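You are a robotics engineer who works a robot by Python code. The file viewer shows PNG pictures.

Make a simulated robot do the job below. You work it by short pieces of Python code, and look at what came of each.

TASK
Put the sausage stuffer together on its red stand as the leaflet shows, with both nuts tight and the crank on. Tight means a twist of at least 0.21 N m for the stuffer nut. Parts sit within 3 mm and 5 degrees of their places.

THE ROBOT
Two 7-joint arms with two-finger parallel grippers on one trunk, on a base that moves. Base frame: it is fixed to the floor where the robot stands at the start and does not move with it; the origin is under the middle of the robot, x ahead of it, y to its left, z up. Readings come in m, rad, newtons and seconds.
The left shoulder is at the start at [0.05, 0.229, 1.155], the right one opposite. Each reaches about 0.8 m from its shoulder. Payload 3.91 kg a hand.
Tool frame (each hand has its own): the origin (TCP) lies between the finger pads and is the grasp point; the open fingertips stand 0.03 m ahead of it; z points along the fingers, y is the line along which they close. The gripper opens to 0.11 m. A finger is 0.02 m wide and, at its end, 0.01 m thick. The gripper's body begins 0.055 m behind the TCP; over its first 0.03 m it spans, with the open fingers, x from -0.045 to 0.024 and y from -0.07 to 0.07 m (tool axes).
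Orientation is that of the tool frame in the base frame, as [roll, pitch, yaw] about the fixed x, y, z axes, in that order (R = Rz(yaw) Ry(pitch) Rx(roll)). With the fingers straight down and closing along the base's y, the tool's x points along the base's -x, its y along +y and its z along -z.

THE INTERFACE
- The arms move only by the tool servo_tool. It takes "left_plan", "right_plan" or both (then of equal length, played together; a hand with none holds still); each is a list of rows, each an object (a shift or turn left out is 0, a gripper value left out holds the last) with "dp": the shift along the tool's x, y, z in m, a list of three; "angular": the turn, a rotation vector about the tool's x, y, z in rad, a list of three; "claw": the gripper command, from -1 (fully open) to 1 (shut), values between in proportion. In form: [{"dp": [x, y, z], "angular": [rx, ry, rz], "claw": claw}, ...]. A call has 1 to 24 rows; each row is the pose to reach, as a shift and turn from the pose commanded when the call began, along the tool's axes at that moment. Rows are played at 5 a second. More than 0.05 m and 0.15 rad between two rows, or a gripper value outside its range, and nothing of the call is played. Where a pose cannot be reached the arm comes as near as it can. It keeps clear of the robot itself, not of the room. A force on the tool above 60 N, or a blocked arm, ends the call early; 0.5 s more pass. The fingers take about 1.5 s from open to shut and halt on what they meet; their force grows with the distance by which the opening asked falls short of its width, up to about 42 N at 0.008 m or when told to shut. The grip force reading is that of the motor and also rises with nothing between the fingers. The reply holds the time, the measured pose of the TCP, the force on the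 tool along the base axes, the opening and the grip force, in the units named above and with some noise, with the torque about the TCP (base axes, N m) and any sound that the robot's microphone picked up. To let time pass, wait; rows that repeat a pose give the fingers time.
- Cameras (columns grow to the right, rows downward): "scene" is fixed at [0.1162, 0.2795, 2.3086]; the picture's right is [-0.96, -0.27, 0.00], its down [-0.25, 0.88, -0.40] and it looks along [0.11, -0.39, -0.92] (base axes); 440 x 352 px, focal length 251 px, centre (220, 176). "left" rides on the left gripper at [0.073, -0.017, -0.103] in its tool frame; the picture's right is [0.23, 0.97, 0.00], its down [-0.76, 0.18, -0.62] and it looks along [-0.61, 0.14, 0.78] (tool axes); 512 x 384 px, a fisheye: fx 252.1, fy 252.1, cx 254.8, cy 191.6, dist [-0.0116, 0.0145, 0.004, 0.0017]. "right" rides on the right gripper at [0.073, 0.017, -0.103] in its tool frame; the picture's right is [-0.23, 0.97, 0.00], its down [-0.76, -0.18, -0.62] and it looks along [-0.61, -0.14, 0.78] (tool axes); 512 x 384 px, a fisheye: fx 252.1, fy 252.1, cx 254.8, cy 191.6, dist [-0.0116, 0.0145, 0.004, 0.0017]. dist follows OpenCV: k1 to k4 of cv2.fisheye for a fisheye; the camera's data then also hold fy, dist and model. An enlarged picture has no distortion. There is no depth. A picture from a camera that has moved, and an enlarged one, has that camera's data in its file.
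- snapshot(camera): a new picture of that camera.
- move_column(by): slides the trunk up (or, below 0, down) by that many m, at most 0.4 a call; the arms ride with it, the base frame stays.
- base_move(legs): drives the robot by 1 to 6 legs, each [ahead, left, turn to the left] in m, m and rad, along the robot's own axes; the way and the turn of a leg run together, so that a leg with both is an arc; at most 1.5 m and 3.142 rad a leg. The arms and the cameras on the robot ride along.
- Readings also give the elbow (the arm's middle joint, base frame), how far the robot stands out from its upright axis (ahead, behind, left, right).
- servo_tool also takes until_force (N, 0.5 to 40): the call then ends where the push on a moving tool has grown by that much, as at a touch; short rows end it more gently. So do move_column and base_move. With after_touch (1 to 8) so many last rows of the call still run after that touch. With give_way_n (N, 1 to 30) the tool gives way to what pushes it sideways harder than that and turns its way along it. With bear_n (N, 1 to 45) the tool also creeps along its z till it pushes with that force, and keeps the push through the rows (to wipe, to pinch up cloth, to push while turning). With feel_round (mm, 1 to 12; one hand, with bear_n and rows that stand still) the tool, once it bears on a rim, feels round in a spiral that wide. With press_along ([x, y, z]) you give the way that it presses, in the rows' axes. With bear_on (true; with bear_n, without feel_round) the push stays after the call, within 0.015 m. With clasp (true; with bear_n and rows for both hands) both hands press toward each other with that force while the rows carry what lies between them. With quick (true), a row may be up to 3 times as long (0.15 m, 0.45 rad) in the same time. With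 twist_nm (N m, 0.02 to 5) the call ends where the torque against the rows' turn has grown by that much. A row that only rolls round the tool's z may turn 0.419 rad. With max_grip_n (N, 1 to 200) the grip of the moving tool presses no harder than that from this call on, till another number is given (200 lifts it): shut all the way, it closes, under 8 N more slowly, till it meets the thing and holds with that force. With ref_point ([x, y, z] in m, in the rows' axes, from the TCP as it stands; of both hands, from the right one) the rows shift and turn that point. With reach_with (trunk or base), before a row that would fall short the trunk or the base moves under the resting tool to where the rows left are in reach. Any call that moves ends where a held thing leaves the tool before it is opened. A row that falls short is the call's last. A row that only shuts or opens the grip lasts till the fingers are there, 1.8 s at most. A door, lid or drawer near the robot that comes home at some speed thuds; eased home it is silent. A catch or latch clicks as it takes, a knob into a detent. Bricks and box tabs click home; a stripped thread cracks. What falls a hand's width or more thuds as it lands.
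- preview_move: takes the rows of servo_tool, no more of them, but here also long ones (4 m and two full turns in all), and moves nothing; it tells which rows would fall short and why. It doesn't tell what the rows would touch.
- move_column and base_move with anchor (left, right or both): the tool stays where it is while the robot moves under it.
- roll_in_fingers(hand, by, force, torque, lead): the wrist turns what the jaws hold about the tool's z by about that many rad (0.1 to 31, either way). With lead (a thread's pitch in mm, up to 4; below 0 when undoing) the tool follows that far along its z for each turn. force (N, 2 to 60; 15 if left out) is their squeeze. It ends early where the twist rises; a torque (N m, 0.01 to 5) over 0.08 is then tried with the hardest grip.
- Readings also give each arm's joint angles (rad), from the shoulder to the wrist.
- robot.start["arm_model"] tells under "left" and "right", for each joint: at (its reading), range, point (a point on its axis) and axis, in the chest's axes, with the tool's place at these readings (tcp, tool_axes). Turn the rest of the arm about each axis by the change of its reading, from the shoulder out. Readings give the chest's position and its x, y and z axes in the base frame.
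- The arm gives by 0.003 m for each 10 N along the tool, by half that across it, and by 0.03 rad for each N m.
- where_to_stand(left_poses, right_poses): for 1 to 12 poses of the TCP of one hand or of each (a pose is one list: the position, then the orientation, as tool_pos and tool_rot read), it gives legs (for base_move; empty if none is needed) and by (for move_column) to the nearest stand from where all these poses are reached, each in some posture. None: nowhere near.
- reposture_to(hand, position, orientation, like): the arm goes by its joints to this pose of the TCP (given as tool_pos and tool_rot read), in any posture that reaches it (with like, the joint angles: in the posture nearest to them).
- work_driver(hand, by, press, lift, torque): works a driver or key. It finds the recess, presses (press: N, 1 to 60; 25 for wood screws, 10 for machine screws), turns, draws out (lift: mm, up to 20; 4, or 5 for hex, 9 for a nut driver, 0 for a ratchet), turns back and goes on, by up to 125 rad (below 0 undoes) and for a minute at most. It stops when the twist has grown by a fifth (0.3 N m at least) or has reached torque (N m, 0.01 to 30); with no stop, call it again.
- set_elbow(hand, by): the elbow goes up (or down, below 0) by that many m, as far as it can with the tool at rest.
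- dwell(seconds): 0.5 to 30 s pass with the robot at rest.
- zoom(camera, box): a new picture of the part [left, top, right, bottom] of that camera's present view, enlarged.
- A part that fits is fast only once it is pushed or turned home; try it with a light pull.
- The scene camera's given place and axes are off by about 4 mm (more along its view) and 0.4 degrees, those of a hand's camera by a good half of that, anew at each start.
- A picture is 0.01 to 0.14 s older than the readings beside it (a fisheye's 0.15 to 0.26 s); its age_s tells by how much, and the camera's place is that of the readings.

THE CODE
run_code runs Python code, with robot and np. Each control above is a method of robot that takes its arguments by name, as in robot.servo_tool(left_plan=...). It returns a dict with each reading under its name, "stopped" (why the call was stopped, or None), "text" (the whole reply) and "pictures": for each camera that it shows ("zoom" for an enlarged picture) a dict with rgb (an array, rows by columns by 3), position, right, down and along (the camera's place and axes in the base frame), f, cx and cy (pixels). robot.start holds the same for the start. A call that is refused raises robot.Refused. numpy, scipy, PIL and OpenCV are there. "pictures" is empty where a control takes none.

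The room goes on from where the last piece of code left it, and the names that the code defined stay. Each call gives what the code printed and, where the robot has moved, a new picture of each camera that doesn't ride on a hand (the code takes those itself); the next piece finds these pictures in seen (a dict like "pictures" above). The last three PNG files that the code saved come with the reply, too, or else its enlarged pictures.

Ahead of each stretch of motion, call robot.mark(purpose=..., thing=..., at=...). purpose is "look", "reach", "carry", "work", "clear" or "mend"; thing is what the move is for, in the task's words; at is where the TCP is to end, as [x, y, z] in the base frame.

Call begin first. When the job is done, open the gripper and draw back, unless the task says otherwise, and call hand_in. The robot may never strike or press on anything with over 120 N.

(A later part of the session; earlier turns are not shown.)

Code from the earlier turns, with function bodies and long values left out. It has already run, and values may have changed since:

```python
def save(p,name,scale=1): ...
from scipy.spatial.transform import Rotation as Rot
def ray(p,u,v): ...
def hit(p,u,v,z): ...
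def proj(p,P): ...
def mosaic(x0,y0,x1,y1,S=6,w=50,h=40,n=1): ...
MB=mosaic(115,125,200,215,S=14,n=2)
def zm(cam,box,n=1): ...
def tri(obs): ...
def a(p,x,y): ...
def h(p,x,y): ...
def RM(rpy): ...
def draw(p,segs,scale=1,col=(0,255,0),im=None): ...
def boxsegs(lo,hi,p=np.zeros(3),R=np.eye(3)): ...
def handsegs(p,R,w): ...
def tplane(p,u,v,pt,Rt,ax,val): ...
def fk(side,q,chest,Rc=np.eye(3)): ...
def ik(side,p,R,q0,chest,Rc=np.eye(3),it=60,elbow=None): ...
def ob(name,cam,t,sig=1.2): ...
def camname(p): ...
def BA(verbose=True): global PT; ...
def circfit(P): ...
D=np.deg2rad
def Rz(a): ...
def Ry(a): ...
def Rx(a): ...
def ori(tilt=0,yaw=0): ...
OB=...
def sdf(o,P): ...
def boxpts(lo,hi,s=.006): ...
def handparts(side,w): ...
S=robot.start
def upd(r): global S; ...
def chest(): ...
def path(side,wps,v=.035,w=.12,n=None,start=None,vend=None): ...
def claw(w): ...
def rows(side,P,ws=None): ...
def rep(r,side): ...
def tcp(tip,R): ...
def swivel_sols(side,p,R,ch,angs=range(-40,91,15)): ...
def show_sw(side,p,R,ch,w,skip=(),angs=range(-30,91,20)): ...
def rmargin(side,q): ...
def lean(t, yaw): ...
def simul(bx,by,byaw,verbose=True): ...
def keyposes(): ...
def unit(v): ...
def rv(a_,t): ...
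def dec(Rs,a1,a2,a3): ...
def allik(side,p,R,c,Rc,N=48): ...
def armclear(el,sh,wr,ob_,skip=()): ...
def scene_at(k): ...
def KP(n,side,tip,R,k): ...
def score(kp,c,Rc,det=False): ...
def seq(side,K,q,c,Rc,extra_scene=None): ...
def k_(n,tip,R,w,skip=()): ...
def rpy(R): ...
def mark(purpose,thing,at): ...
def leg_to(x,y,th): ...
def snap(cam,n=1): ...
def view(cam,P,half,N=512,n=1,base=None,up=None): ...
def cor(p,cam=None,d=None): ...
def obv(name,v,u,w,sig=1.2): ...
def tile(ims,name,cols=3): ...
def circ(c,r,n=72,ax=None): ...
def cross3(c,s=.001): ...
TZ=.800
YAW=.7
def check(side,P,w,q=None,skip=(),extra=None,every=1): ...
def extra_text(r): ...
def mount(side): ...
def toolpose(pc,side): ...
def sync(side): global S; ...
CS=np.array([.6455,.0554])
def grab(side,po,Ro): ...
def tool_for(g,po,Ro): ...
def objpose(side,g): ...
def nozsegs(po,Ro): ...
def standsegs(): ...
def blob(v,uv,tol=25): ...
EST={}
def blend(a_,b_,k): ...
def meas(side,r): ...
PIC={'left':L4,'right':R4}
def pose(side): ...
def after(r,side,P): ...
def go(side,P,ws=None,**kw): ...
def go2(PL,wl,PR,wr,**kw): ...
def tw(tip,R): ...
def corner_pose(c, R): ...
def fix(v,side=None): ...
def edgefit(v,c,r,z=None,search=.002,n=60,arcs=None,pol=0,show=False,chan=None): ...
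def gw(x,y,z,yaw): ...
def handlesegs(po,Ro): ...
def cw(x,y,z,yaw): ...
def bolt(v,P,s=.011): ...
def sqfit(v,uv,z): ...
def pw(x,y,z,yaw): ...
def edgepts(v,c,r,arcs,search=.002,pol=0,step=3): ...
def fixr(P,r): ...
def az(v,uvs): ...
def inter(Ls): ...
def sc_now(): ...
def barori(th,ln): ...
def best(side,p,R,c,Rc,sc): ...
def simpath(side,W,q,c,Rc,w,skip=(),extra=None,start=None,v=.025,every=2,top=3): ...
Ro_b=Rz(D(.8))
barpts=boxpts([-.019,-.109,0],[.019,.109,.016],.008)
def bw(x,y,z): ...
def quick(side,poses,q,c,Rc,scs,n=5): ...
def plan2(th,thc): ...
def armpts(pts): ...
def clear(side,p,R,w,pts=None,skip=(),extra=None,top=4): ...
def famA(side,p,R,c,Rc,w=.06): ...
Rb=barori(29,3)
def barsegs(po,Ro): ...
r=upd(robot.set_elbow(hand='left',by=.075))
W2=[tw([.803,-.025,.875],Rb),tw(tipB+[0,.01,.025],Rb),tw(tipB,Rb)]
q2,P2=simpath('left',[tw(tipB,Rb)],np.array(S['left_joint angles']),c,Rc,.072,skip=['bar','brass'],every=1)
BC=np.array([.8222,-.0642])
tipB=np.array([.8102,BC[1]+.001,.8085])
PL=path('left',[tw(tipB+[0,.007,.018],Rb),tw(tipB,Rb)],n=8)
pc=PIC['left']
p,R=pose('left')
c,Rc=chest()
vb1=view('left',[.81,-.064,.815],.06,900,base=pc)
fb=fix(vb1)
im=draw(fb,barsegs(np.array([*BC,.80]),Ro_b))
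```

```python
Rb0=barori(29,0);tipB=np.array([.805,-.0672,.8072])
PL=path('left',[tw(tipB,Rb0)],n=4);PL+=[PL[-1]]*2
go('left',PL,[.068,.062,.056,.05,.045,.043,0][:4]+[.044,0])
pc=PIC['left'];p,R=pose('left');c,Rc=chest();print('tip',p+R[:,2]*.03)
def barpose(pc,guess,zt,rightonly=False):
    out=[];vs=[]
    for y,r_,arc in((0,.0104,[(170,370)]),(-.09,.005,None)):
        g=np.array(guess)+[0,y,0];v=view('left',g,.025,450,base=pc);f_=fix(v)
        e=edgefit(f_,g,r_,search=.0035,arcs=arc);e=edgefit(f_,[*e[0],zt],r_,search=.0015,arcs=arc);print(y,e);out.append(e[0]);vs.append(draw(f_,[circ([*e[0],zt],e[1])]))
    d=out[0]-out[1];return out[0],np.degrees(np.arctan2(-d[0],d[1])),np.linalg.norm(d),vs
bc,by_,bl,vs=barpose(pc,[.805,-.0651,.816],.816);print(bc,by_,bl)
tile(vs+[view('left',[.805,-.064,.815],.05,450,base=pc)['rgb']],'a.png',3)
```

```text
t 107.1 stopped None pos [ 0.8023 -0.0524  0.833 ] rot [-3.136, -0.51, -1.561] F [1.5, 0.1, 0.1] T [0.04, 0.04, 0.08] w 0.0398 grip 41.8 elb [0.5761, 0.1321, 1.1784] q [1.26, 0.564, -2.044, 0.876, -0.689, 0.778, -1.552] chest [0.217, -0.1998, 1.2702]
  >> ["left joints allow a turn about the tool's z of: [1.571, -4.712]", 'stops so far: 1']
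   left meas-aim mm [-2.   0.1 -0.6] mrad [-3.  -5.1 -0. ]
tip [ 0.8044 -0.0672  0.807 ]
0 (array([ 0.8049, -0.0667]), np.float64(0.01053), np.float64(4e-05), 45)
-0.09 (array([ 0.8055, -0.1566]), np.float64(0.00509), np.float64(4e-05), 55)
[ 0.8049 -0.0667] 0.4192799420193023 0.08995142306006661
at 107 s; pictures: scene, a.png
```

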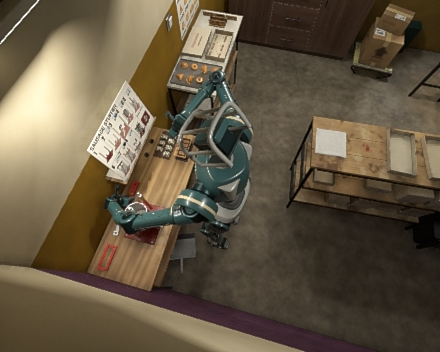

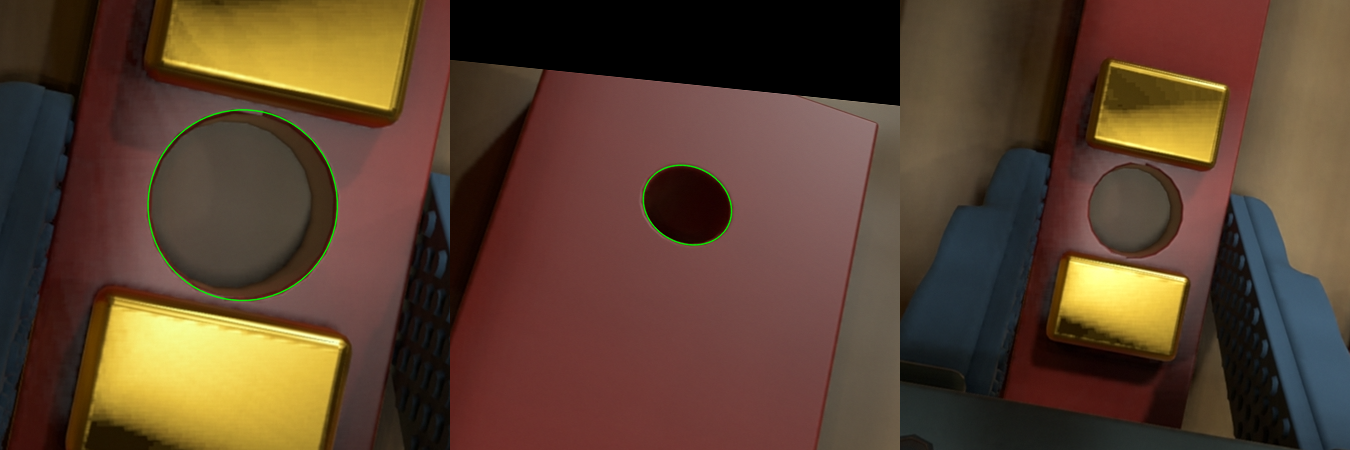

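```python
gB=grab('left',[*bc,.80],Rz(D(by_)))
def bw(x,y,z,yaw=YAW): return tool_for(gB,[x,y,z],Rz(D(yaw)))
mark('carry','crossbar',bw(*CS,1.051)[0])
PL=path('left',[bw(.802,-.057,.817,by_)],n=4);PL+=[PL[-1]]*2
go('left',PL,0)
pc=PIC['left'];po,Ro_=objpose('left',gB);print(po)
print(barpose(pc,po+[0,0,.016],po[2]+.016)[:3])
Rr=snap('right');vr=view('right',po,.13,900,base=Rr)
tile([draw(fix(vr),barsegs(po,Ro_))],'a.png',1)
exB=gB[0]+barpts@gB[1].T;c,Rc=chest()
W=[bw(.796,-.046,.838),bw(.79,-.034,.87),bw(.785,.025,.94),bw(.772,.06,1.04),bw(.735,.057,1.122),bw(*CS,1.124)]
q3,P=simpath('left',W,np.array(S['left_joint angles']),c,Rc,.04,skip=['bar','brass',('load','table')],extra=exB,v=.022,every=1)
```

```text
t 108.4 stopped None pos [ 0.8012 -0.042   0.8504] rot [-3.138, -0.507, -1.558] F [-0.5, -0.1, -3.6] T [0.05, -0.03, -0.01] w 0.0397 grip 41.6 elb [0.5743, 0.1464, 1.195] q [1.312, 0.62, -2.063, 0.962, -0.714, 0.78, -1.515] chest [0.2175, -0.1996, 1.2702]
  >> ["left joints allow a turn about the tool's z of: [1.571, -4.712]", 'stops so far: 1']
   left meas-aim mm [-0.3  1.5  0.6] mrad [ 0.9 -1.6  0.1]
[ 0.8019 -0.0565  0.8172]
0 (array([ 0.802 , -0.0587]), np.float64(0.0098), np.float64(0.00091), 50)
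-0.09 (array([ 0.8026, -0.1464]), np.float64(0.00508), np.float64(6e-05), 60)
(array([ 0.802 , -0.0587]), np.float64(0.42915752714953365), np.float64(0.08774195287555893))
0 [ 0.799 -0.038  0.858] e0 m0.49 j3 [0.57 0.15 1.2 ] [(11, 'body', 'wall'), (13, 'wrist', 'wall'), (15, 'cam', 'shelf')] (23, 'fore', 'studL')
1 [ 0.794 -0.031  0.875] e0 m0.47 j3 [0.57 0.17 1.21] [(9, 'cam', 'shelf'), (13, 'load', 'knob'), (16, 'body', 'wall')] (30, 'fore', 'studL')
2 [ 0.79  -0.024  0.895] e0 m0.45 j3 [0.57 0.18 1.23] [(9, 'load', 'knob'), (13, 'cam', 'shelf'), (20, 'body', 'wall')] (39, 'fore', 'studL')
3 [ 0.788 -0.014  0.913] e0 m0.44 j3 [0.56 0.19 1.24] [(22, 'body', 'wall'), (23, 'cam', 'shelf'), (24, 'wrist', 'wall')] (48, 'fore', 'studL')
4 [0.787 0.    0.929] e0 m0.43 j3 [0.55 0.2  1.25] [(23, 'body', 'wall'), (25, 'body', 'cyl'), (25, 'wrist', 'wall')] (56, 'fore', 'studL')
5 [0.786 0.016 0.945] e0 m0.43 j3 [0.54 0.21 1.26] [(24, 'body', 'wall'), (25, 'body', 'cyl'), (26, 'wrist', 'wall')] (65, 'fore', 'studL')
6 [0.785 0.031 0.961] e0 m0.43 j3 [0.54 0.22 1.27] [(24, 'body', 'cyl'), (25, 'body', 'wall'), (27, 'wrist', 'wall')] (72, 'fore', 'wall')
7 [0.784 0.042 0.978] e0 m0.42 j3 [0.53 0.23 1.28] [(26, 'body', 'wall'), (27, 'body', 'cyl'), (28, 'wrist', 'wall')] (75, 'fore', 'wall')
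8 [0.782 0.051 0.997] e0 m0.42 j3 [0.52 0.24 1.28] [(28, 'body', 'wall'), (30, 'wrist', 'wall'), (38, 'body', 'cyl')] (77, 'fore', 'wall')
9 [0.78  0.061 1.018] e0 m0.41 j3 [0.51 0.25 1.29] [(27, 'load', 'shelf'), (30, 'body', 'wall'), (32, 'wrist', 'wall')] (80, 'fore', 'wall')
10 [0.777 0.068 1.038] e0 m0.41 j3 [0.5  0.25 1.3 ] [(19, 'load', 'shelf'), (33, 'body', 'wall'), (35, 'wrist', 'wall')] (83, 'fore', 'wall')
11 [0.774 0.073 1.059] e0 m0.41 j3 [0.5  0.26 1.31] [(24, 'load', 'shelf'), (36, 'body', 'wall'), (38, 'wrist', 'wall')] (87, 'fore', 'wall')
12 [0.77  0.074 1.079] e0 m0.42 j3 [0.49 0.26 1.31] [(25, 'load', 'shelf'), (40, 'body', 'wall'), (42, 'wrist', 'wall')] (87, 'elbow', 'wallL')
13 [0.764 0.074 1.104] e0 m0.42 j3 [0.48 0.27 1.32] [(34, 'load', 'shelf'), (45, 'load', 'leaf'), (46, 'body', 'wall')] (82, 'elbow', 'wallL')
14 [0.755 0.073 1.128] e0 m0.43 j3 [0.47 0.27 1.32] [(45, 'load', 'leaf'), (54, 'load', 'shelf'), (55, 'body', 'wall')] (77, 'elbow', 'wallL')
15 [0.745 0.072 1.148] e0 m0.43 j3 [0.46 0.28 1.33] [(44, 'load', 'leaf'), (62, 'finger', 'spindle'), (65, 'body', 'wall')] (72, 'elbow', 'wallL')
16 [0.733 0.071 1.155] e0 m0.43 j3 [0.46 0.28 1.33] [(43, 'load', 'leaf'), (52, 'finger', 'spindle'), (62, 'load', 'spindle')] (66, 'elbow', 'wallL')
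17 [0.718 0.071 1.156] e0 m0.43 j3 [0.44 0.29 1.32] [(38, 'finger', 'spindle'), (44, 'load', 'leaf'), (47, 'load', 'spindle')] (59, 'elbow', 'wallL')
18 [0.698 0.07  1.157] e0 m0.43 j3 [0.43 0.3  1.32] [(22, 'finger', 'spindle'), (29, 'load', 'spindle'), (49, 'load', 'studL')] (50, 'elbow', 'wallL')
19 [0.674 0.07  1.157] e0 m0.43 j3 [0.41 0.31 1.3 ] [(15, 'load', 'spindle'), (17, 'finger', 'spindle'), (40, 'load', 'studL')] (41, 'elbow', 'wallL')
20 [0.653 0.07  1.157] e0 m0.43 j3 [0.39 0.31 1.29] [(15, 'load', 'spindle'), (18, 'finger', 'spindle'), (34, 'elbow', 'wallL')] (34, 'elbow', 'wallL')
21 [0.645 0.069 1.157] e0 m0.44 j3 [0.39 0.32 1.29] [(15, 'load', 'spindle'), (21, 'finger', 'spindle'), (32, 'elbow', 'wallL')] (32, 'elbow', 'wallL')
at 108 s; pictures: scene, a.png
```

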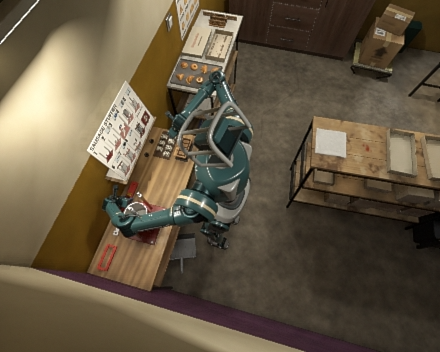

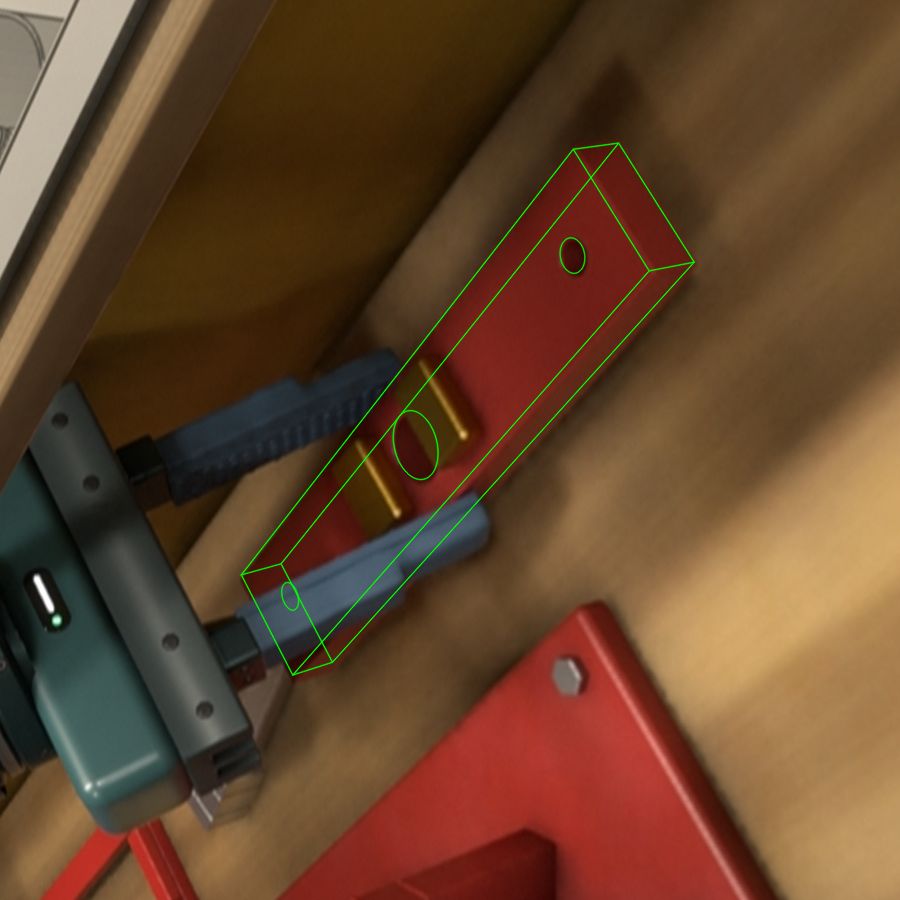

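```python
W=[bw(.796,-.045,.838),bw(.79,-.032,.873),bw(.785,.025,.94),bw(.772,.062,1.04),bw(.735,.057,1.122),bw(*CS,1.122)]
PL=path('left',W,n=23);PL+=[PL[-1]]
go('left',PL,0)
pc=PIC['left'];po,Ro_=objpose('left',gB);print(po,Rot.from_matrix(Ro_).as_euler('xyz',degrees=True))
v1=view('left',po+[0,0,.008],.025,600,base=pc,n=2);v2=view('left',po+[0,-.09,-.015],.045,600,base=pc,n=2);v3=view('left',po+[0,.06,-.02],.06,600,base=pc)
ss=[circ([*CS,1.084],.009),circ([*CS,1.109],.0072),circ(PT['Rstud'],.004),circ(PT['Rsh'],.009),circ(PT['Lstud'],.004),circ(PT['Lsh'],.009)]
tile([draw(fix(x),ss,col=(0,255,255),im=draw(fix(x),barsegs(po,Ro_))) for x in(v1,v2,v3)],'a.png',3);save(pc,'b.png',2)
```

```text
t 113.3 stopped None pos [0.6465 0.0693 1.154 ] rot [3.14, -0.504, -1.552] F [-0.3, -0.1, -5.3] T [0.08, 0.0, 0.02] w 0.0397 grip 42.4 elb [0.39, 0.3167, 1.2856] q [2.138, 1.487, -2.004, 1.953, -1.068, 1.381, -0.958] chest [0.2173, -0.1995, 1.2707]
  >> ["left joints allow a turn about the tool's z of: [1.92, -3.84]", 'stops so far: 1']
   left meas-aim mm [ 1.8  0.1 -0.9] mrad [ 2.4  3.  -1.3]
[0.6461 0.0555 1.1217] [0.0489 0.0592 0.6735]
at 113 s; pictures: scene, a.png, b.png
```

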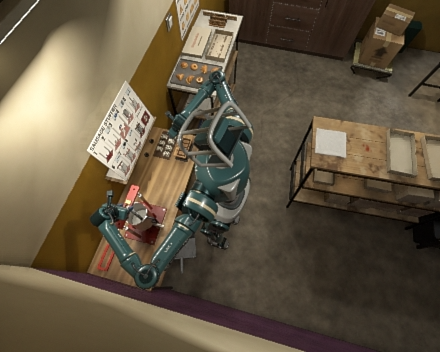

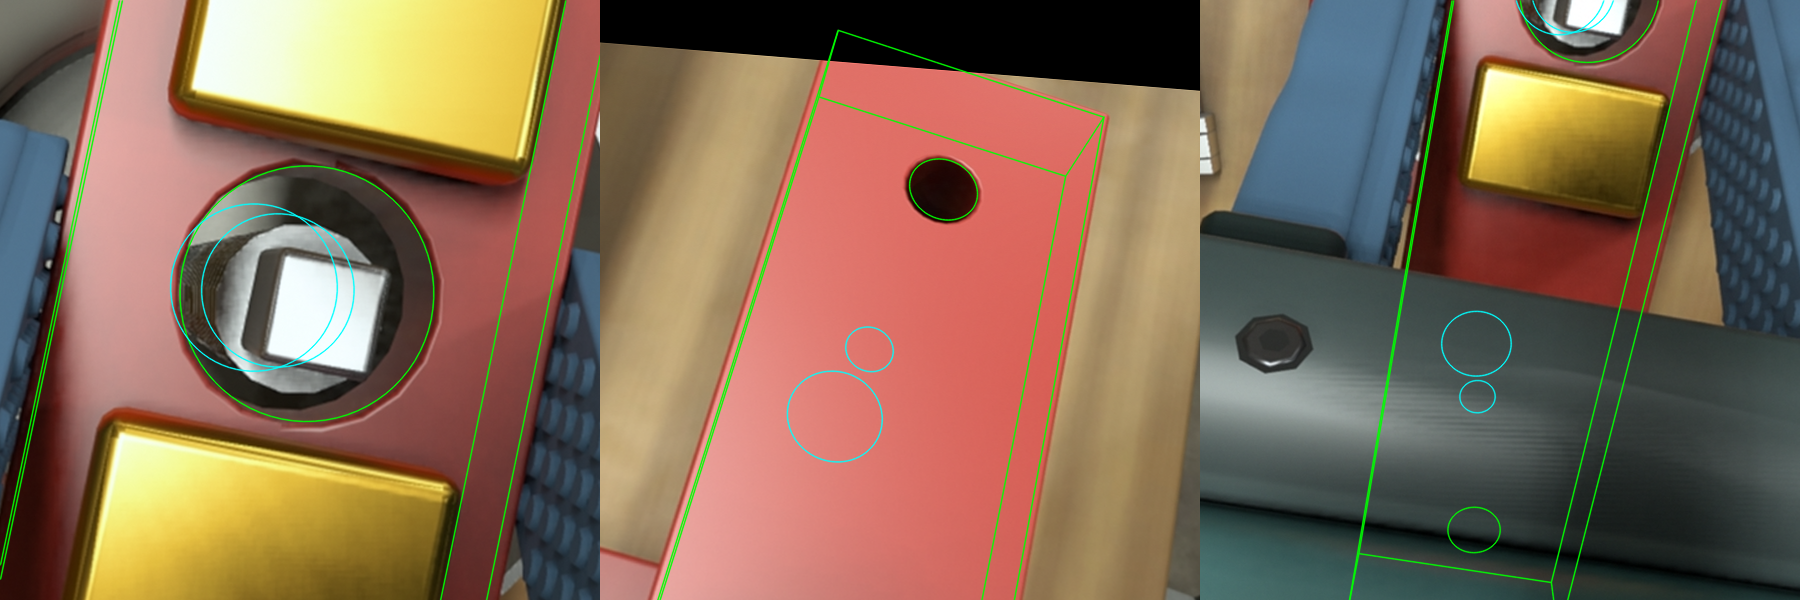

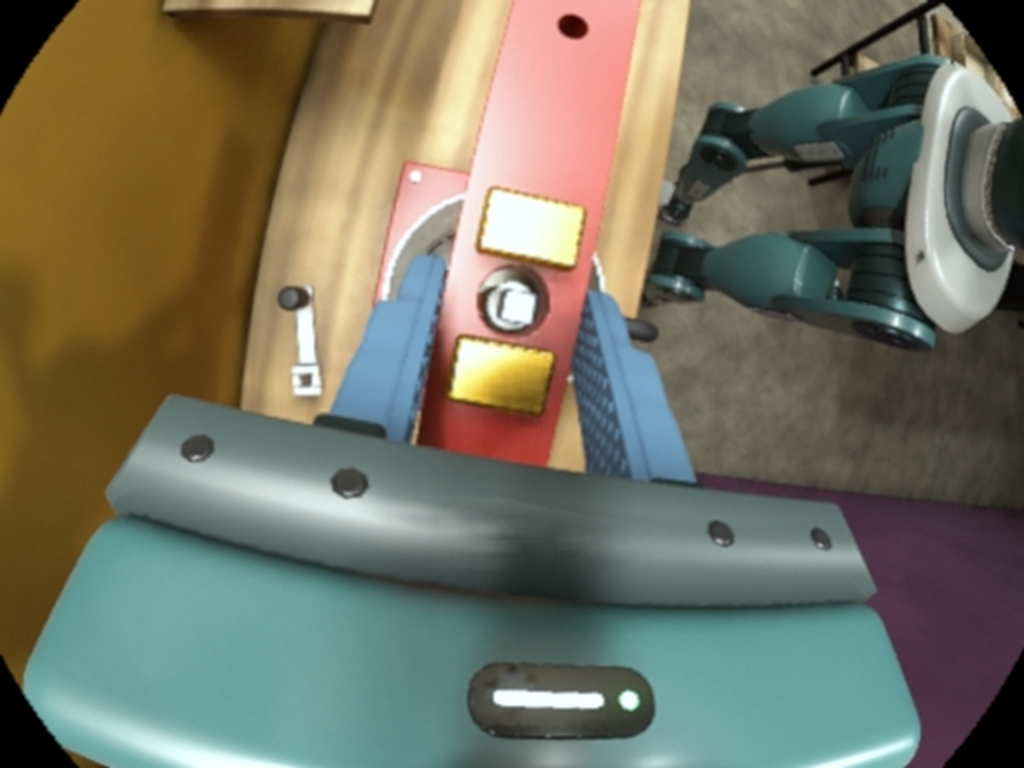

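```python
f1=fix(v1);print('sq',sqfit(f1,[(281,251),(390,266),(372,375),(264,357)],1.108),'shoulder',edgefit(f1,hit(f1,297,309,1.083),.009,search=.001,arcs=[(230,400),(60,110)]))
b=view('left',PT['BR'],.015,400,base=pc);print('BR',bolt(fix(b),PT['BR']))
vrim=view('left',[*CS,1.012],.085,800,base=pc);fr=fix(vrim)
P=edgepts(fr,[*CS,1.012],.0602,[(-58,-5)],search=.005,pol=-1);P2=edgepts(fr,[*CS,1.012],.0602,[(195,215)],search=.005,pol=-1);print('rim',fixr(np.vstack([P,P2]),.0602))
vsn=view('scene',[*CS,1.10],.13,800,n=2)
tile([draw(fr,[circ([*CS,1.012],.06)]),draw(cor(vsn),ss,col=(0,255,255),im=draw(cor(vsn),barsegs(po,Ro_)))],'a.png',2)
```

```text
sq (array([0.6404, 0.0564, 1.108 ]), np.float64(3.5787763883109056), array([0.0105, 0.0105, 0.0105, 0.0101])) shoulder (array([0.6401, 0.0566]), np.float64(0.00914), np.float64(4e-05), 44)
BR (np.float32(6.6364427), array([-4. ,  1.4]), 0, 0.0057)
rim (array([0.6406, 0.0558]), np.float64(0.138))
at 113 s; pictures: a.png
```

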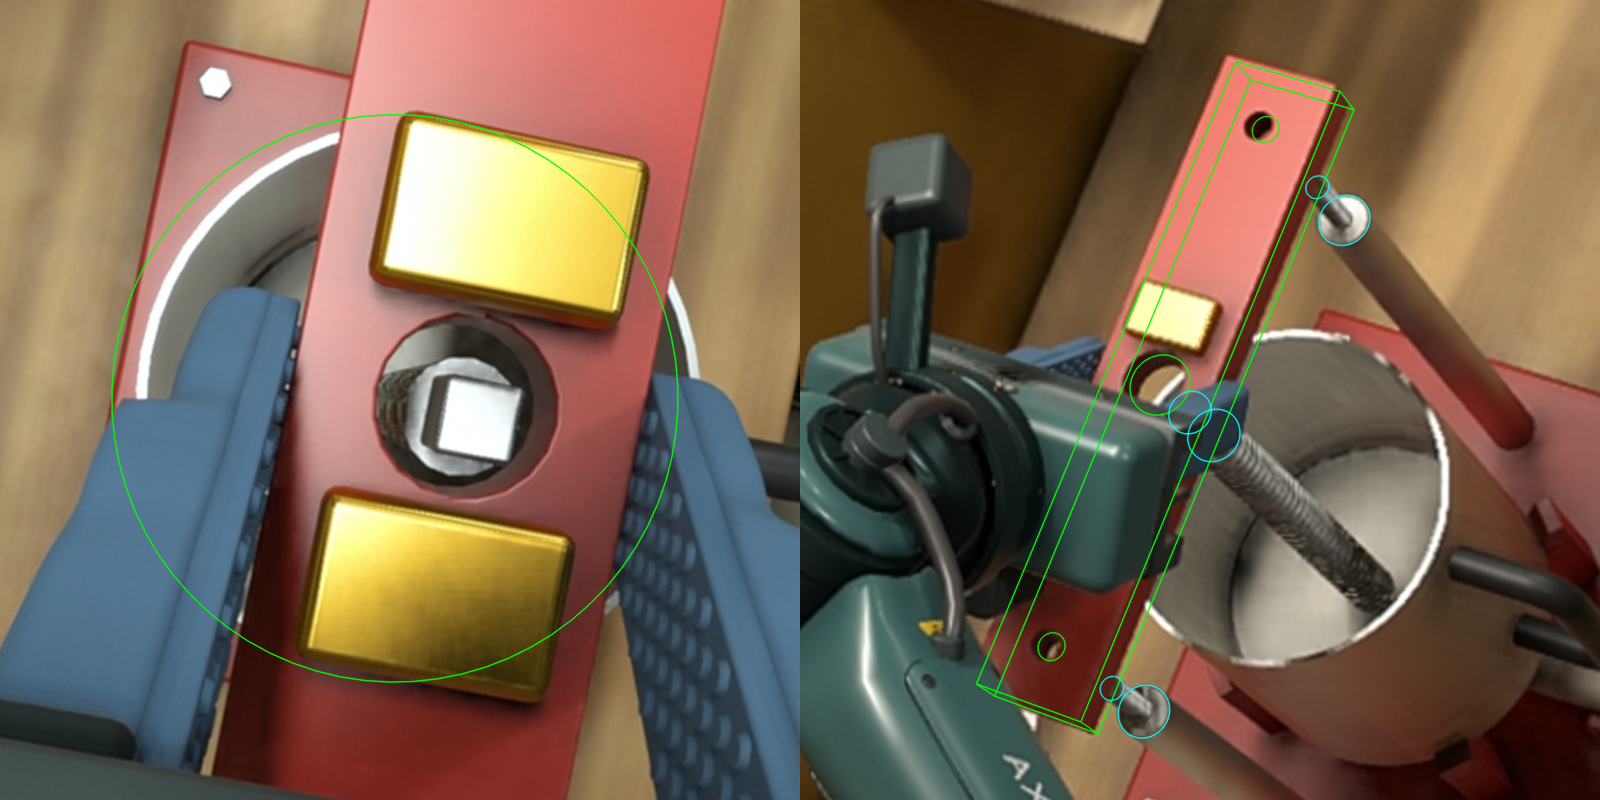

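```python
def settle(side,t=.5):
    r=upd(robot.dwell(seconds=t));m=meas(side,r);print('  meas-EST',np.round((m[0]-EST[side][0])*1000,1),np.round(Rot.from_matrix(m[1]@EST[side][1].T).as_rotvec()*1000,1),'F',r[side+'_wrist_force']);return r
settle('left');pc=PIC['left']
v1=view('left',po+[0,0,.008],.025,600,base=pc,n=2);f1=fix(v1)
vrim=view('left',[*CS,1.012],.085,600,base=pc);fr=fix(vrim)
P=edgepts(fr,[*CS,1.012],.0602,[(-58,-5)],search=.007,pol=-1);P2=edgepts(fr,[*CS,1.012],.0602,[(195,215)],search=.007,pol=-1);print('rim',fixr(np.vstack([P,P2]),.0602))
vsn=view('scene',[*CS,1.10],.13,600,n=2)
tile([draw(f1,ss,col=(0,255,255),im=draw(f1,barsegs(po,Ro_))),draw(fr,[circ([*CS,1.012],.06)]),draw(cor(vsn),ss,col=(0,255,255),im=draw(cor(vsn),barsegs(po,Ro_)))],'a.png',3)
```

```text
meas-EST [ 1.4  0.1 -0.3] [ 1.   3.8 -2.1] F [0.5, -0.4, -4.5]
rim (array([0.6441, 0.0551]), np.float64(0.066))
at 114 s; pictures: scene, a.png
```

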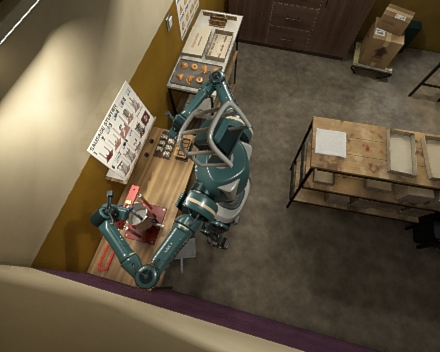

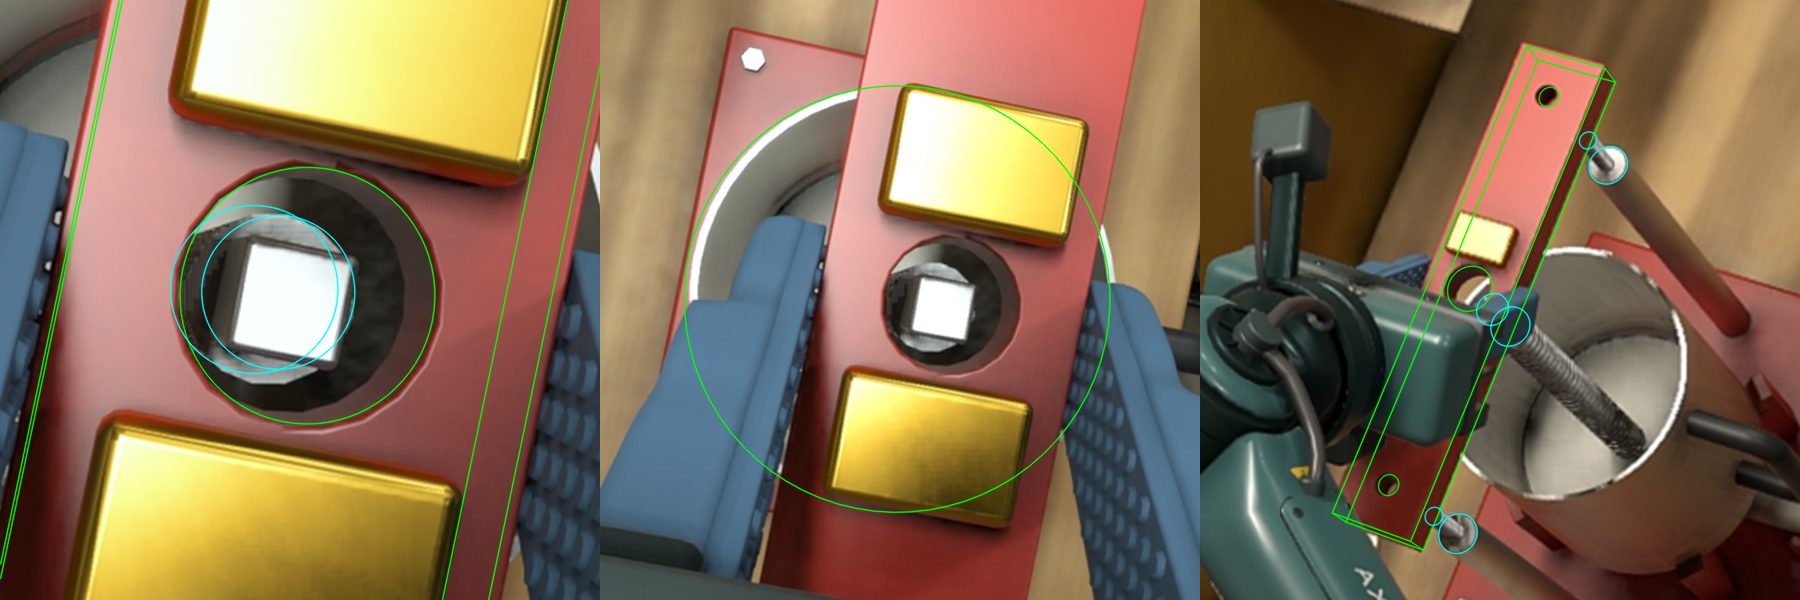

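```python
print(sqfit(f1,[(248,242),(356,258),(339,366),(231,348)],1.108))
t2=[.6440,.0554]
PL=[bw(*t2,z) for z in [1.120,1.115]+list(np.linspace(1.108,1.045,16))]
go('left',PL,0,until_force=6)
settle('left');pc=PIC['left'];po,Ro_=objpose('left',gB);print(po)
vsn=view('scene',[*CS,1.08],.13,800,n=2);v2=view('left',po+[0,-.06,.016],.06,800,base=pc)
tile([v2,draw(cor(vsn),barsegs(np.array([*CS,1.051]),Rz(D(YAW))))],'a.png',2)
```

```text
(array([0.6437, 0.0561, 1.108 ]), np.float64(3.549200993721714), array([0.0104, 0.0103, 0.0104, 0.0101]))
t 118.1 stopped stopped in row 18 (left hand): the force on the tool changed by as much as was asked; the commanded pose now lies on the row's line, as far along as the tool got pos [0.6436 0.069  1.0827] rot [-3.131, -0.504, -1.559] F [2.2, 0.7, -5.9] T [0.09, -0.03, -0.03] w 0.0397 grip 41.9 elb [0.3884, 0.319, 1.2757] q [1.983, 1.506, -2.066, 1.979, -1.155, 1.194, -1.038] chest [0.217, -0.1994, 1.2711]
  >> ["left joints allow a turn about the tool's z of: [1.92, -4.014]", 'stops so far: 1', "stopped in row 18 (left hand): the force on the tool changed by as much as was asked; the commanded pose now lies on the row's line, as far along as the tool got"]
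   left meas-aim mm [ 0.8 -0.   4.5] mrad [ 3.5 -6.8 -2.9]
  meas-EST [0.5 0.1 2.2] [-7.6  2.5 -0.3] F [5.0, 2.1, -4.4]
[0.645  0.0555 1.0494]
at 119 s; pictures: scene, a.png
```

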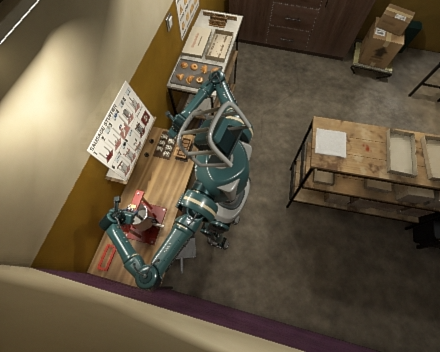

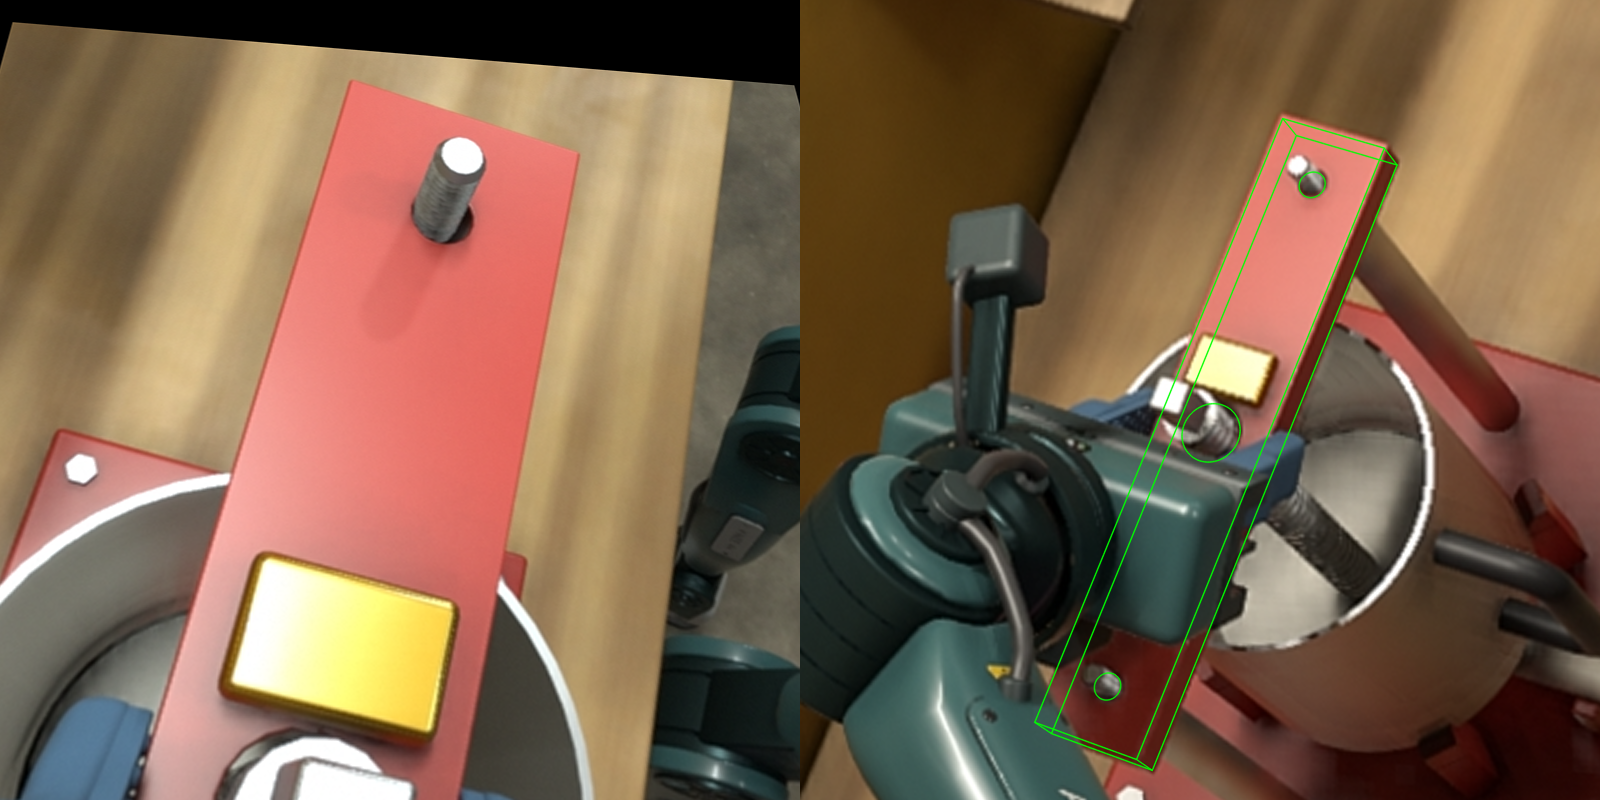

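```python
Rr=snap('right')
vn=[view('right',PT[k],.03,600,base=Rr,n=2) for k in('nut1','nut2')];vst=view('right',[.72,-.47,.82],.13,600,base=Rr)
tile([draw(fix(vn[0]),cross3(PT['nut1'])),draw(fix(vn[1]),cross3(PT['nut2'])),vst],'a.png',3)
# stamp tops seen from the scene camera and from here
fs=fix(vst);print(fs['position'])
```

```text
[ 0.6173 -0.4723  1.1828]
at 119 s; pictures: a.png
```

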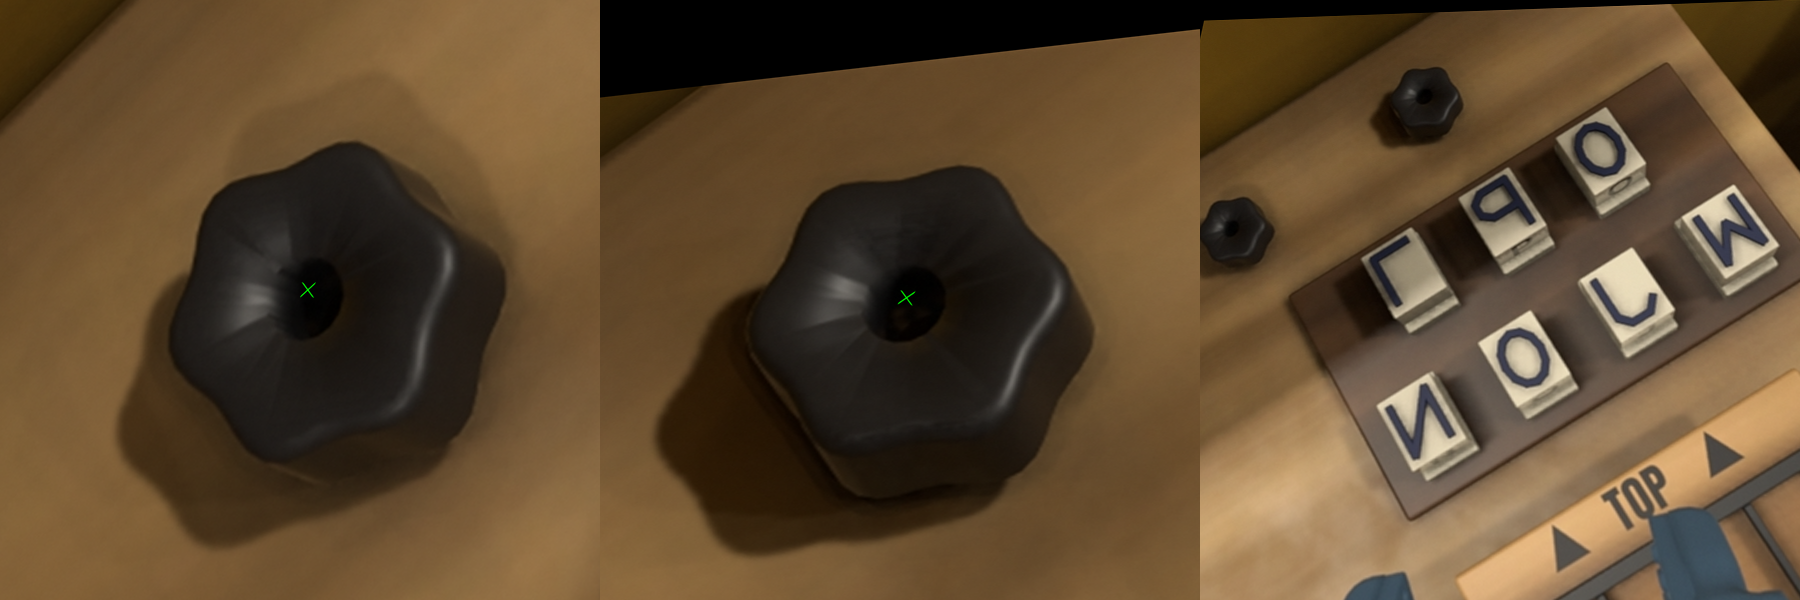

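```python
def hexfit(v,uv,z):
    P=np.array([hit(v,*u,z) for u in uv]);c=P.mean(0);d=P-c;return c,np.degrees(np.angle(np.exp(6j*np.arctan2(d[:,1],d[:,0])).mean())/6),np.linalg.norm(d,axis=1).mean()
N1=hexfit(fix(vn[0]),[(352,143),(455,255),(412,412),(268,462),(170,340),(218,190)],.8145);N2=hexfit(fix(vn[1]),[(375,167),(468,285),(405,418),(235,452),(150,320),(232,190)],.8145);print(N1,N2)
cB=cor(MB,'scene')
for u,w_ in(((308,168),(623,208)),((210,228),(588,294)),((406,108),(659,126)),((533,186),(792,110)),((596,370),(916,167))): print(tri([(fs,*u),(cB,*w_)]))
print([hit(fs,*u,.805) for u in((89,298),(210,519),(467,63))])
```

```text
(array([ 0.8189, -0.3781,  0.8145]), np.float64(5.1437910107971705), np.float64(0.016731347627861864)) (array([ 0.8261, -0.4888,  0.8145]), np.float64(0.5900200610721271), np.float64(0.016629885976339295))
(array([ 0.7682, -0.5028,  0.8287]), array([1.5, 1.5]))
(array([ 0.7671, -0.4523,  0.8291]), array([1.1, 1.1]))
(array([ 0.7697, -0.5541,  0.8258]), array([1.3, 1.3]))
(array([ 0.7069, -0.5773,  0.8326]), array([0.8, 0.8]))
(array([ 0.6289, -0.5501,  0.8542]), array([0.7, 0.7]))
[array([ 0.7772, -0.3852,  0.805 ]), array([ 0.6596, -0.3877,  0.805 ]), array([ 0.7807, -0.5944,  0.805 ])]
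at 119 s; pictures: none, as the robot has not moved
```

```python
for k in('bar','brass'): OB.pop(k,None)
OB['barP']=('b',[.625,-.055,1.051],[.666,.166,1.068]);OB['brassP']=('b',[.631,.025,1.051],[.66,.086,1.075])
OB['stamps']=('b',[.675,-.585,TZ],[.773,-.413,.833]);OB['board']=('b',[.658,-.596,TZ],[.781,-.384,.806]);OB['stampH']=('b',[.52,-.57,TZ],[.63,-.39,.864])
c,Rc=chest()
def nutw(x,y,z,tilt,yaw):   # z: height of the nut's bottom; lowest fingertip corner 1.5 mm above it
    R=ori(tilt,yaw);f=Rz(D(yaw))@[1,0,0];return corner_pose(np.array([x,y,z+.0015])-f*.001,R)
A=[.62,-.235];n1=N1[0][:2];n2=N2[0][:2]
qr=np.array(S['right_joint angles'])
print('to nut1');W=[nutw(.68,-.36,.89,40,5),nutw(.765,-.374,.835,40,5),nutw(*n1,.80,40,5)];q1,P=simpath('right',W,qr,c,Rc,.048,v=.03,every=3)
print('to A');W=[nutw(.785,-.36,.815,40,5),nutw(.68,-.27,.825,40,15),nutw(*A,.80,40,20)];q1,P=simpath('right',W,q1,c,Rc,.03,start=P[-1],v=.03,every=3)
print('to nut2');W=[nutw(A[0],A[1]-.005,.83,40,18),nutw(.78,-.36,.825,40,5),nutw(.822,-.44,.821,40,1),nutw(*n2,.819,40,1),nutw(*n2,.80,40,1)];q1,P=simpath('right',W,q1,c,Rc,.048,start=P[-1],v=.03,every=2)
ql=np.array(S['left_joint angles']);p,R=pose('left')
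print('left');W=[(p+[0,.02,.07],R),tw([.57,.0,1.14],ori(12,-80)),tw([.56,-.13,1.05],ori(0,-70)),tw([*A,.86],ori(0,-70)),tw([*A,.803],ori(0,-70))];q2,P=simpath('left',W,ql,c,Rc,.055,v=.035,every=3)
print('to R stud');W=[tw([A[0],A[1]+.01,.88],ori(0,-70)),tw([.61,-.13,1.06],ori(0,-70)),tw([.6462,-.0353,1.11],ori(0,-70)),tw([.6462,-.0353,1.072],ori(0,-70))];q2,P=simpath('left',W,q2,c,Rc,.04,v=.035,every=3,start=P[-1]);print(np.round(q2,2))
print('to L stud');W=[tw([.62,-.0,1.13],ori(0,-70)),tw([.62,.12,1.13],ori(0,-70)),tw([.6442,.1451,1.11],ori(0,-70)),tw([.6442,.1451,1.072],ori(0,-70))];q2,P=simpath('left',W,q2,c,Rc,.04,v=.035,every=3,start=P[-1]);print(np.round(q2,2))
```

```text
to nut1
0 [ 0.603 -0.438  1.047] e0 m0.25 j4 [ 0.41 -0.69  1.28] [(108, 'cam', 'leaf'), (109, 'finger', 'shelf'), (120, 'finger', 'leaf')] (203, 'fore', 'leaf')
3 [ 0.629 -0.379  0.974] e0 m0.34 j5 [ 0.45 -0.65  1.23] [(79, 'finger', 'stampH'), (95, 'cam', 'leaf'), (105, 'cam', 'shelf')] (197, 'fore', 'leaf')
6 [ 0.676 -0.362  0.913] e0 m0.09 j5 [ 0.47 -0.62  1.2 ] [(54, 'cam', 'shelf'), (54, 'finger', 'stamps'), (56, 'finger', 'stampH')] (164, 'fore', 'shelf')
9 [ 0.754 -0.375  0.865] e0 m0.16 j5 [ 0.48 -0.59  1.18] [(1, 'cam', 'shelf'), (6, 'finger', 'stamps'), (19, 'stalk', 'shelf')] (90, 'fore', 'shelf')
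12 [ 0.806 -0.379  0.831] e0 m0.30 j5 [ 0.5  -0.54  1.16] [(11, 'body', 'stamps'), (14, 'finger', 'stamps'), (20, 'wrist', 'shelf')] (48, 'fore', 'shelf')
to A
0 [ 0.796 -0.374  0.836] e0 m0.26 j5 [ 0.5  -0.55  1.16] [(11, 'finger', 'stamps'), (18, 'body', 'stamps'), (22, 'finger', 'board')] (54, 'fore', 'shelf')
3 [ 0.728 -0.325  0.852] e0 m0.09 j5 [ 0.49 -0.57  1.16] [(19, 'cam', 'shelf'), (37, 'body', 'stampH'), (40, 'finger', 'board')] (112, 'fore', 'shelf')
6 [ 0.66  -0.268  0.855] e10 m0.02 j5 [ 0.5  -0.55  1.17] [(57, 'body', 'stampH'), (68, 'body', 'table'), (72, 'cam', 'shelf')] (132, 'fore', 'stampH')
9 [ 0.608 -0.239  0.831] e32 m0.02 j3 [ 0.54 -0.45  1.22] [(44, 'body', 'table'), (76, 'body', 'stampH'), (87, 'neck', 'table')] (136, 'fore', 'stampH')
to nut2
0 [ 0.608 -0.241  0.846] e23 m0.02 j3 [ 0.54 -0.45  1.23] [(59, 'body', 'table'), (79, 'body', 'stampH'), (97, 'finger', 'stampH')] (147, 'fore', 'stampH')
2 [ 0.619 -0.255  0.861] e8 m0.02 j3 [ 0.54 -0.46  1.25] [(71, 'body', 'stampH'), (74, 'body', 'table'), (88, 'finger', 'stampH')] (147, 'elbow', 'leaf')
4 [ 0.668 -0.286  0.859] e0 m0.02 j3 [ 0.54 -0.48  1.25] [(45, 'body', 'stampH'), (61, 'finger', 'stampH'), (64, 'cam', 'shelf')] (144, 'fore', 'stampH')
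6 [ 0.729 -0.326  0.858] e0 m0.02 j3 [ 0.54 -0.5   1.25] [(15, 'cam', 'shelf'), (34, 'finger', 'board'), (36, 'stalk', 'shelf')] (106, 'fore', 'shelf')
8 [ 0.774 -0.369  0.856] e0 m0.02 j3 [ 0.53 -0.51  1.24] [(11, 'cam', 'shelf'), (12, 'finger', 'stamps'), (21, 'finger', 'board')] (67, 'fore', 'shelf')
10 [ 0.804 -0.42   0.853] e0 m0.02 j3 [ 0.53 -0.53  1.23] [(11, 'wrist', 'shelf'), (13, 'cam', 'shelf'), (24, 'neck', 'shelf')] (41, 'fore', 'shelf')
12 [ 0.813 -0.483  0.851] e0 m0.02 j3 [ 0.51 -0.56  1.23] [(3, 'wrist', 'shelf'), (15, 'cam', 'shelf'), (21, 'neck', 'shelf')] (34, 'fore', 'shelf')
14 [ 0.814 -0.489  0.831] e0 m0.04 j3 [ 0.51 -0.55  1.21] [(11, 'body', 'stamps'), (15, 'wrist', 'shelf'), (17, 'finger', 'stamps')] (39, 'fore', 'shelf')
left
0 [0.644 0.077 1.1  ] e0 m0.53 j3 [0.38 0.32 1.28] [(6, 'finger', 'barP'), (12, 'finger', 'brassP'), (18, 'finger', 'spindle')] (29, 'elbow', 'wallL')
3 [0.623 0.072 1.162] e0 m0.45 j4 [0.38 0.32 1.28] [(23, 'finger', 'spindle'), (29, 'elbow', 'wallL'), (46, 'upper', 'wallL')] (29, 'elbow', 'wallL')
6 [ 0.566 -0.019  1.164] e0 m0.16 j4 [0.44 0.29 1.33] [(60, 'elbow', 'wallL'), (65, 'finger', 'studR'), (69, 'finger', 'barP')] (60, 'elbow', 'wallL')
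9 [ 0.56  -0.109  1.101] e0 m0.21 j4 [0.54 0.19 1.37] [(47, 'finger', 'barP'), (66, 'finger', 'studR'), (69, 'finger', 'postR')] (159, 'fore', 'leaf')
12 [ 0.575 -0.176  1.026] e0 m0.42 j4 [0.59 0.1  1.34] [(81, 'body', 'barP'), (95, 'finger', 'barP'), (99, 'body', 'postR')] (129, 'fore', 'leaf')
15 [ 0.613 -0.227  0.936] e0 m0.47 j3 [0.61 0.03 1.27] [(64, 'cam', 'shelf'), (70, 'body', 'shelf'), (72, 'cam', 'leaf')] (94, 'fore', 'leaf')
18 [ 0.62  -0.235  0.844] e0 m0.39 j3 [0.61 0.01 1.21] [(45, 'fore', 'studR'), (46, 'fore', 'barP'), (55, 'elbow', 'spindle')] (45, 'fore', 'studR')
19 [ 0.62  -0.235  0.833] e0 m0.38 j3 [0.6  0.   1.21] [(39, 'fore', 'barP'), (40, 'fore', 'studR'), (50, 'elbow', 'spindle')] (39, 'fore', 'barP')
to R stud
0 [ 0.62  -0.234  0.847] e0 m0.39 j3 [0.61 0.01 1.22] [(47, 'fore', 'barP'), (47, 'fore', 'studR'), (57, 'elbow', 'spindle')] (47, 'fore', 'barP')
3 [ 0.619 -0.215  0.946] e0 m0.47 j3 [0.61 0.05 1.28] [(58, 'cam', 'shelf'), (63, 'body', 'shelf'), (65, 'cam', 'leaf')] (92, 'fore', 'leaf')
6 [ 0.612 -0.167  1.046] e0 m0.52 j4 [0.59 0.11 1.34] [(69, 'body', 'barP'), (72, 'cam', 'leaf'), (78, 'body', 'leaf')] (105, 'fore', 'leaf')
9 [ 0.622 -0.089  1.116] e0 m0.42 j4 [0.54 0.19 1.37] [(23, 'finger', 'barP'), (31, 'finger', 'studR'), (42, 'finger', 'postR')] (106, 'fore', 'leaf')
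12 [ 0.646 -0.035  1.117] e0 m0.46 j4 [0.51 0.23 1.35] [(16, 'finger', 'studR'), (19, 'finger', 'barP'), (36, 'finger', 'postR')] (111, 'fore', 'leaf')
13 [ 0.646 -0.035  1.102] e0 m0.46 j4 [0.52 0.23 1.35] [(4, 'finger', 'barP'), (15, 'finger', 'studR'), (22, 'finger', 'postR')] (111, 'fore', 'leaf')
[ 2.03  0.94 -2.04  2.06 -1.38  1.37 -0.04]
to L stud
0 [ 0.64  -0.031  1.116] e0 m0.43 j4 [0.51 0.24 1.35] [(11, 'finger', 'studR'), (18, 'finger', 'barP'), (35, 'finger', 'postR')] (113, 'elbow', 'wallL')
3 [0.62  0.029 1.16 ] e0 m0.37 j4 [0.45 0.28 1.34] [(21, 'finger', 'spindle'), (55, 'finger', 'brassP'), (62, 'finger', 'barP')] (69, 'elbow', 'wallL')
6 [0.624 0.128 1.158] e0 m0.28 j6 [0.39 0.31 1.3 ] [(34, 'elbow', 'wallL'), (44, 'finger', 'studL'), (51, 'upper', 'wallL')] (34, 'elbow', 'wallL')
9 [0.644 0.145 1.102] e0 m0.43 j6 [0.4  0.31 1.29] [(4, 'finger', 'barP'), (16, 'finger', 'studL'), (22, 'finger', 'postL')] (34, 'elbow', 'wallL')
[ 2.15  1.46 -2.12  1.99 -1.5   1.57 -0.56]
at 119 s; pictures: none, as the robot has not moved
```

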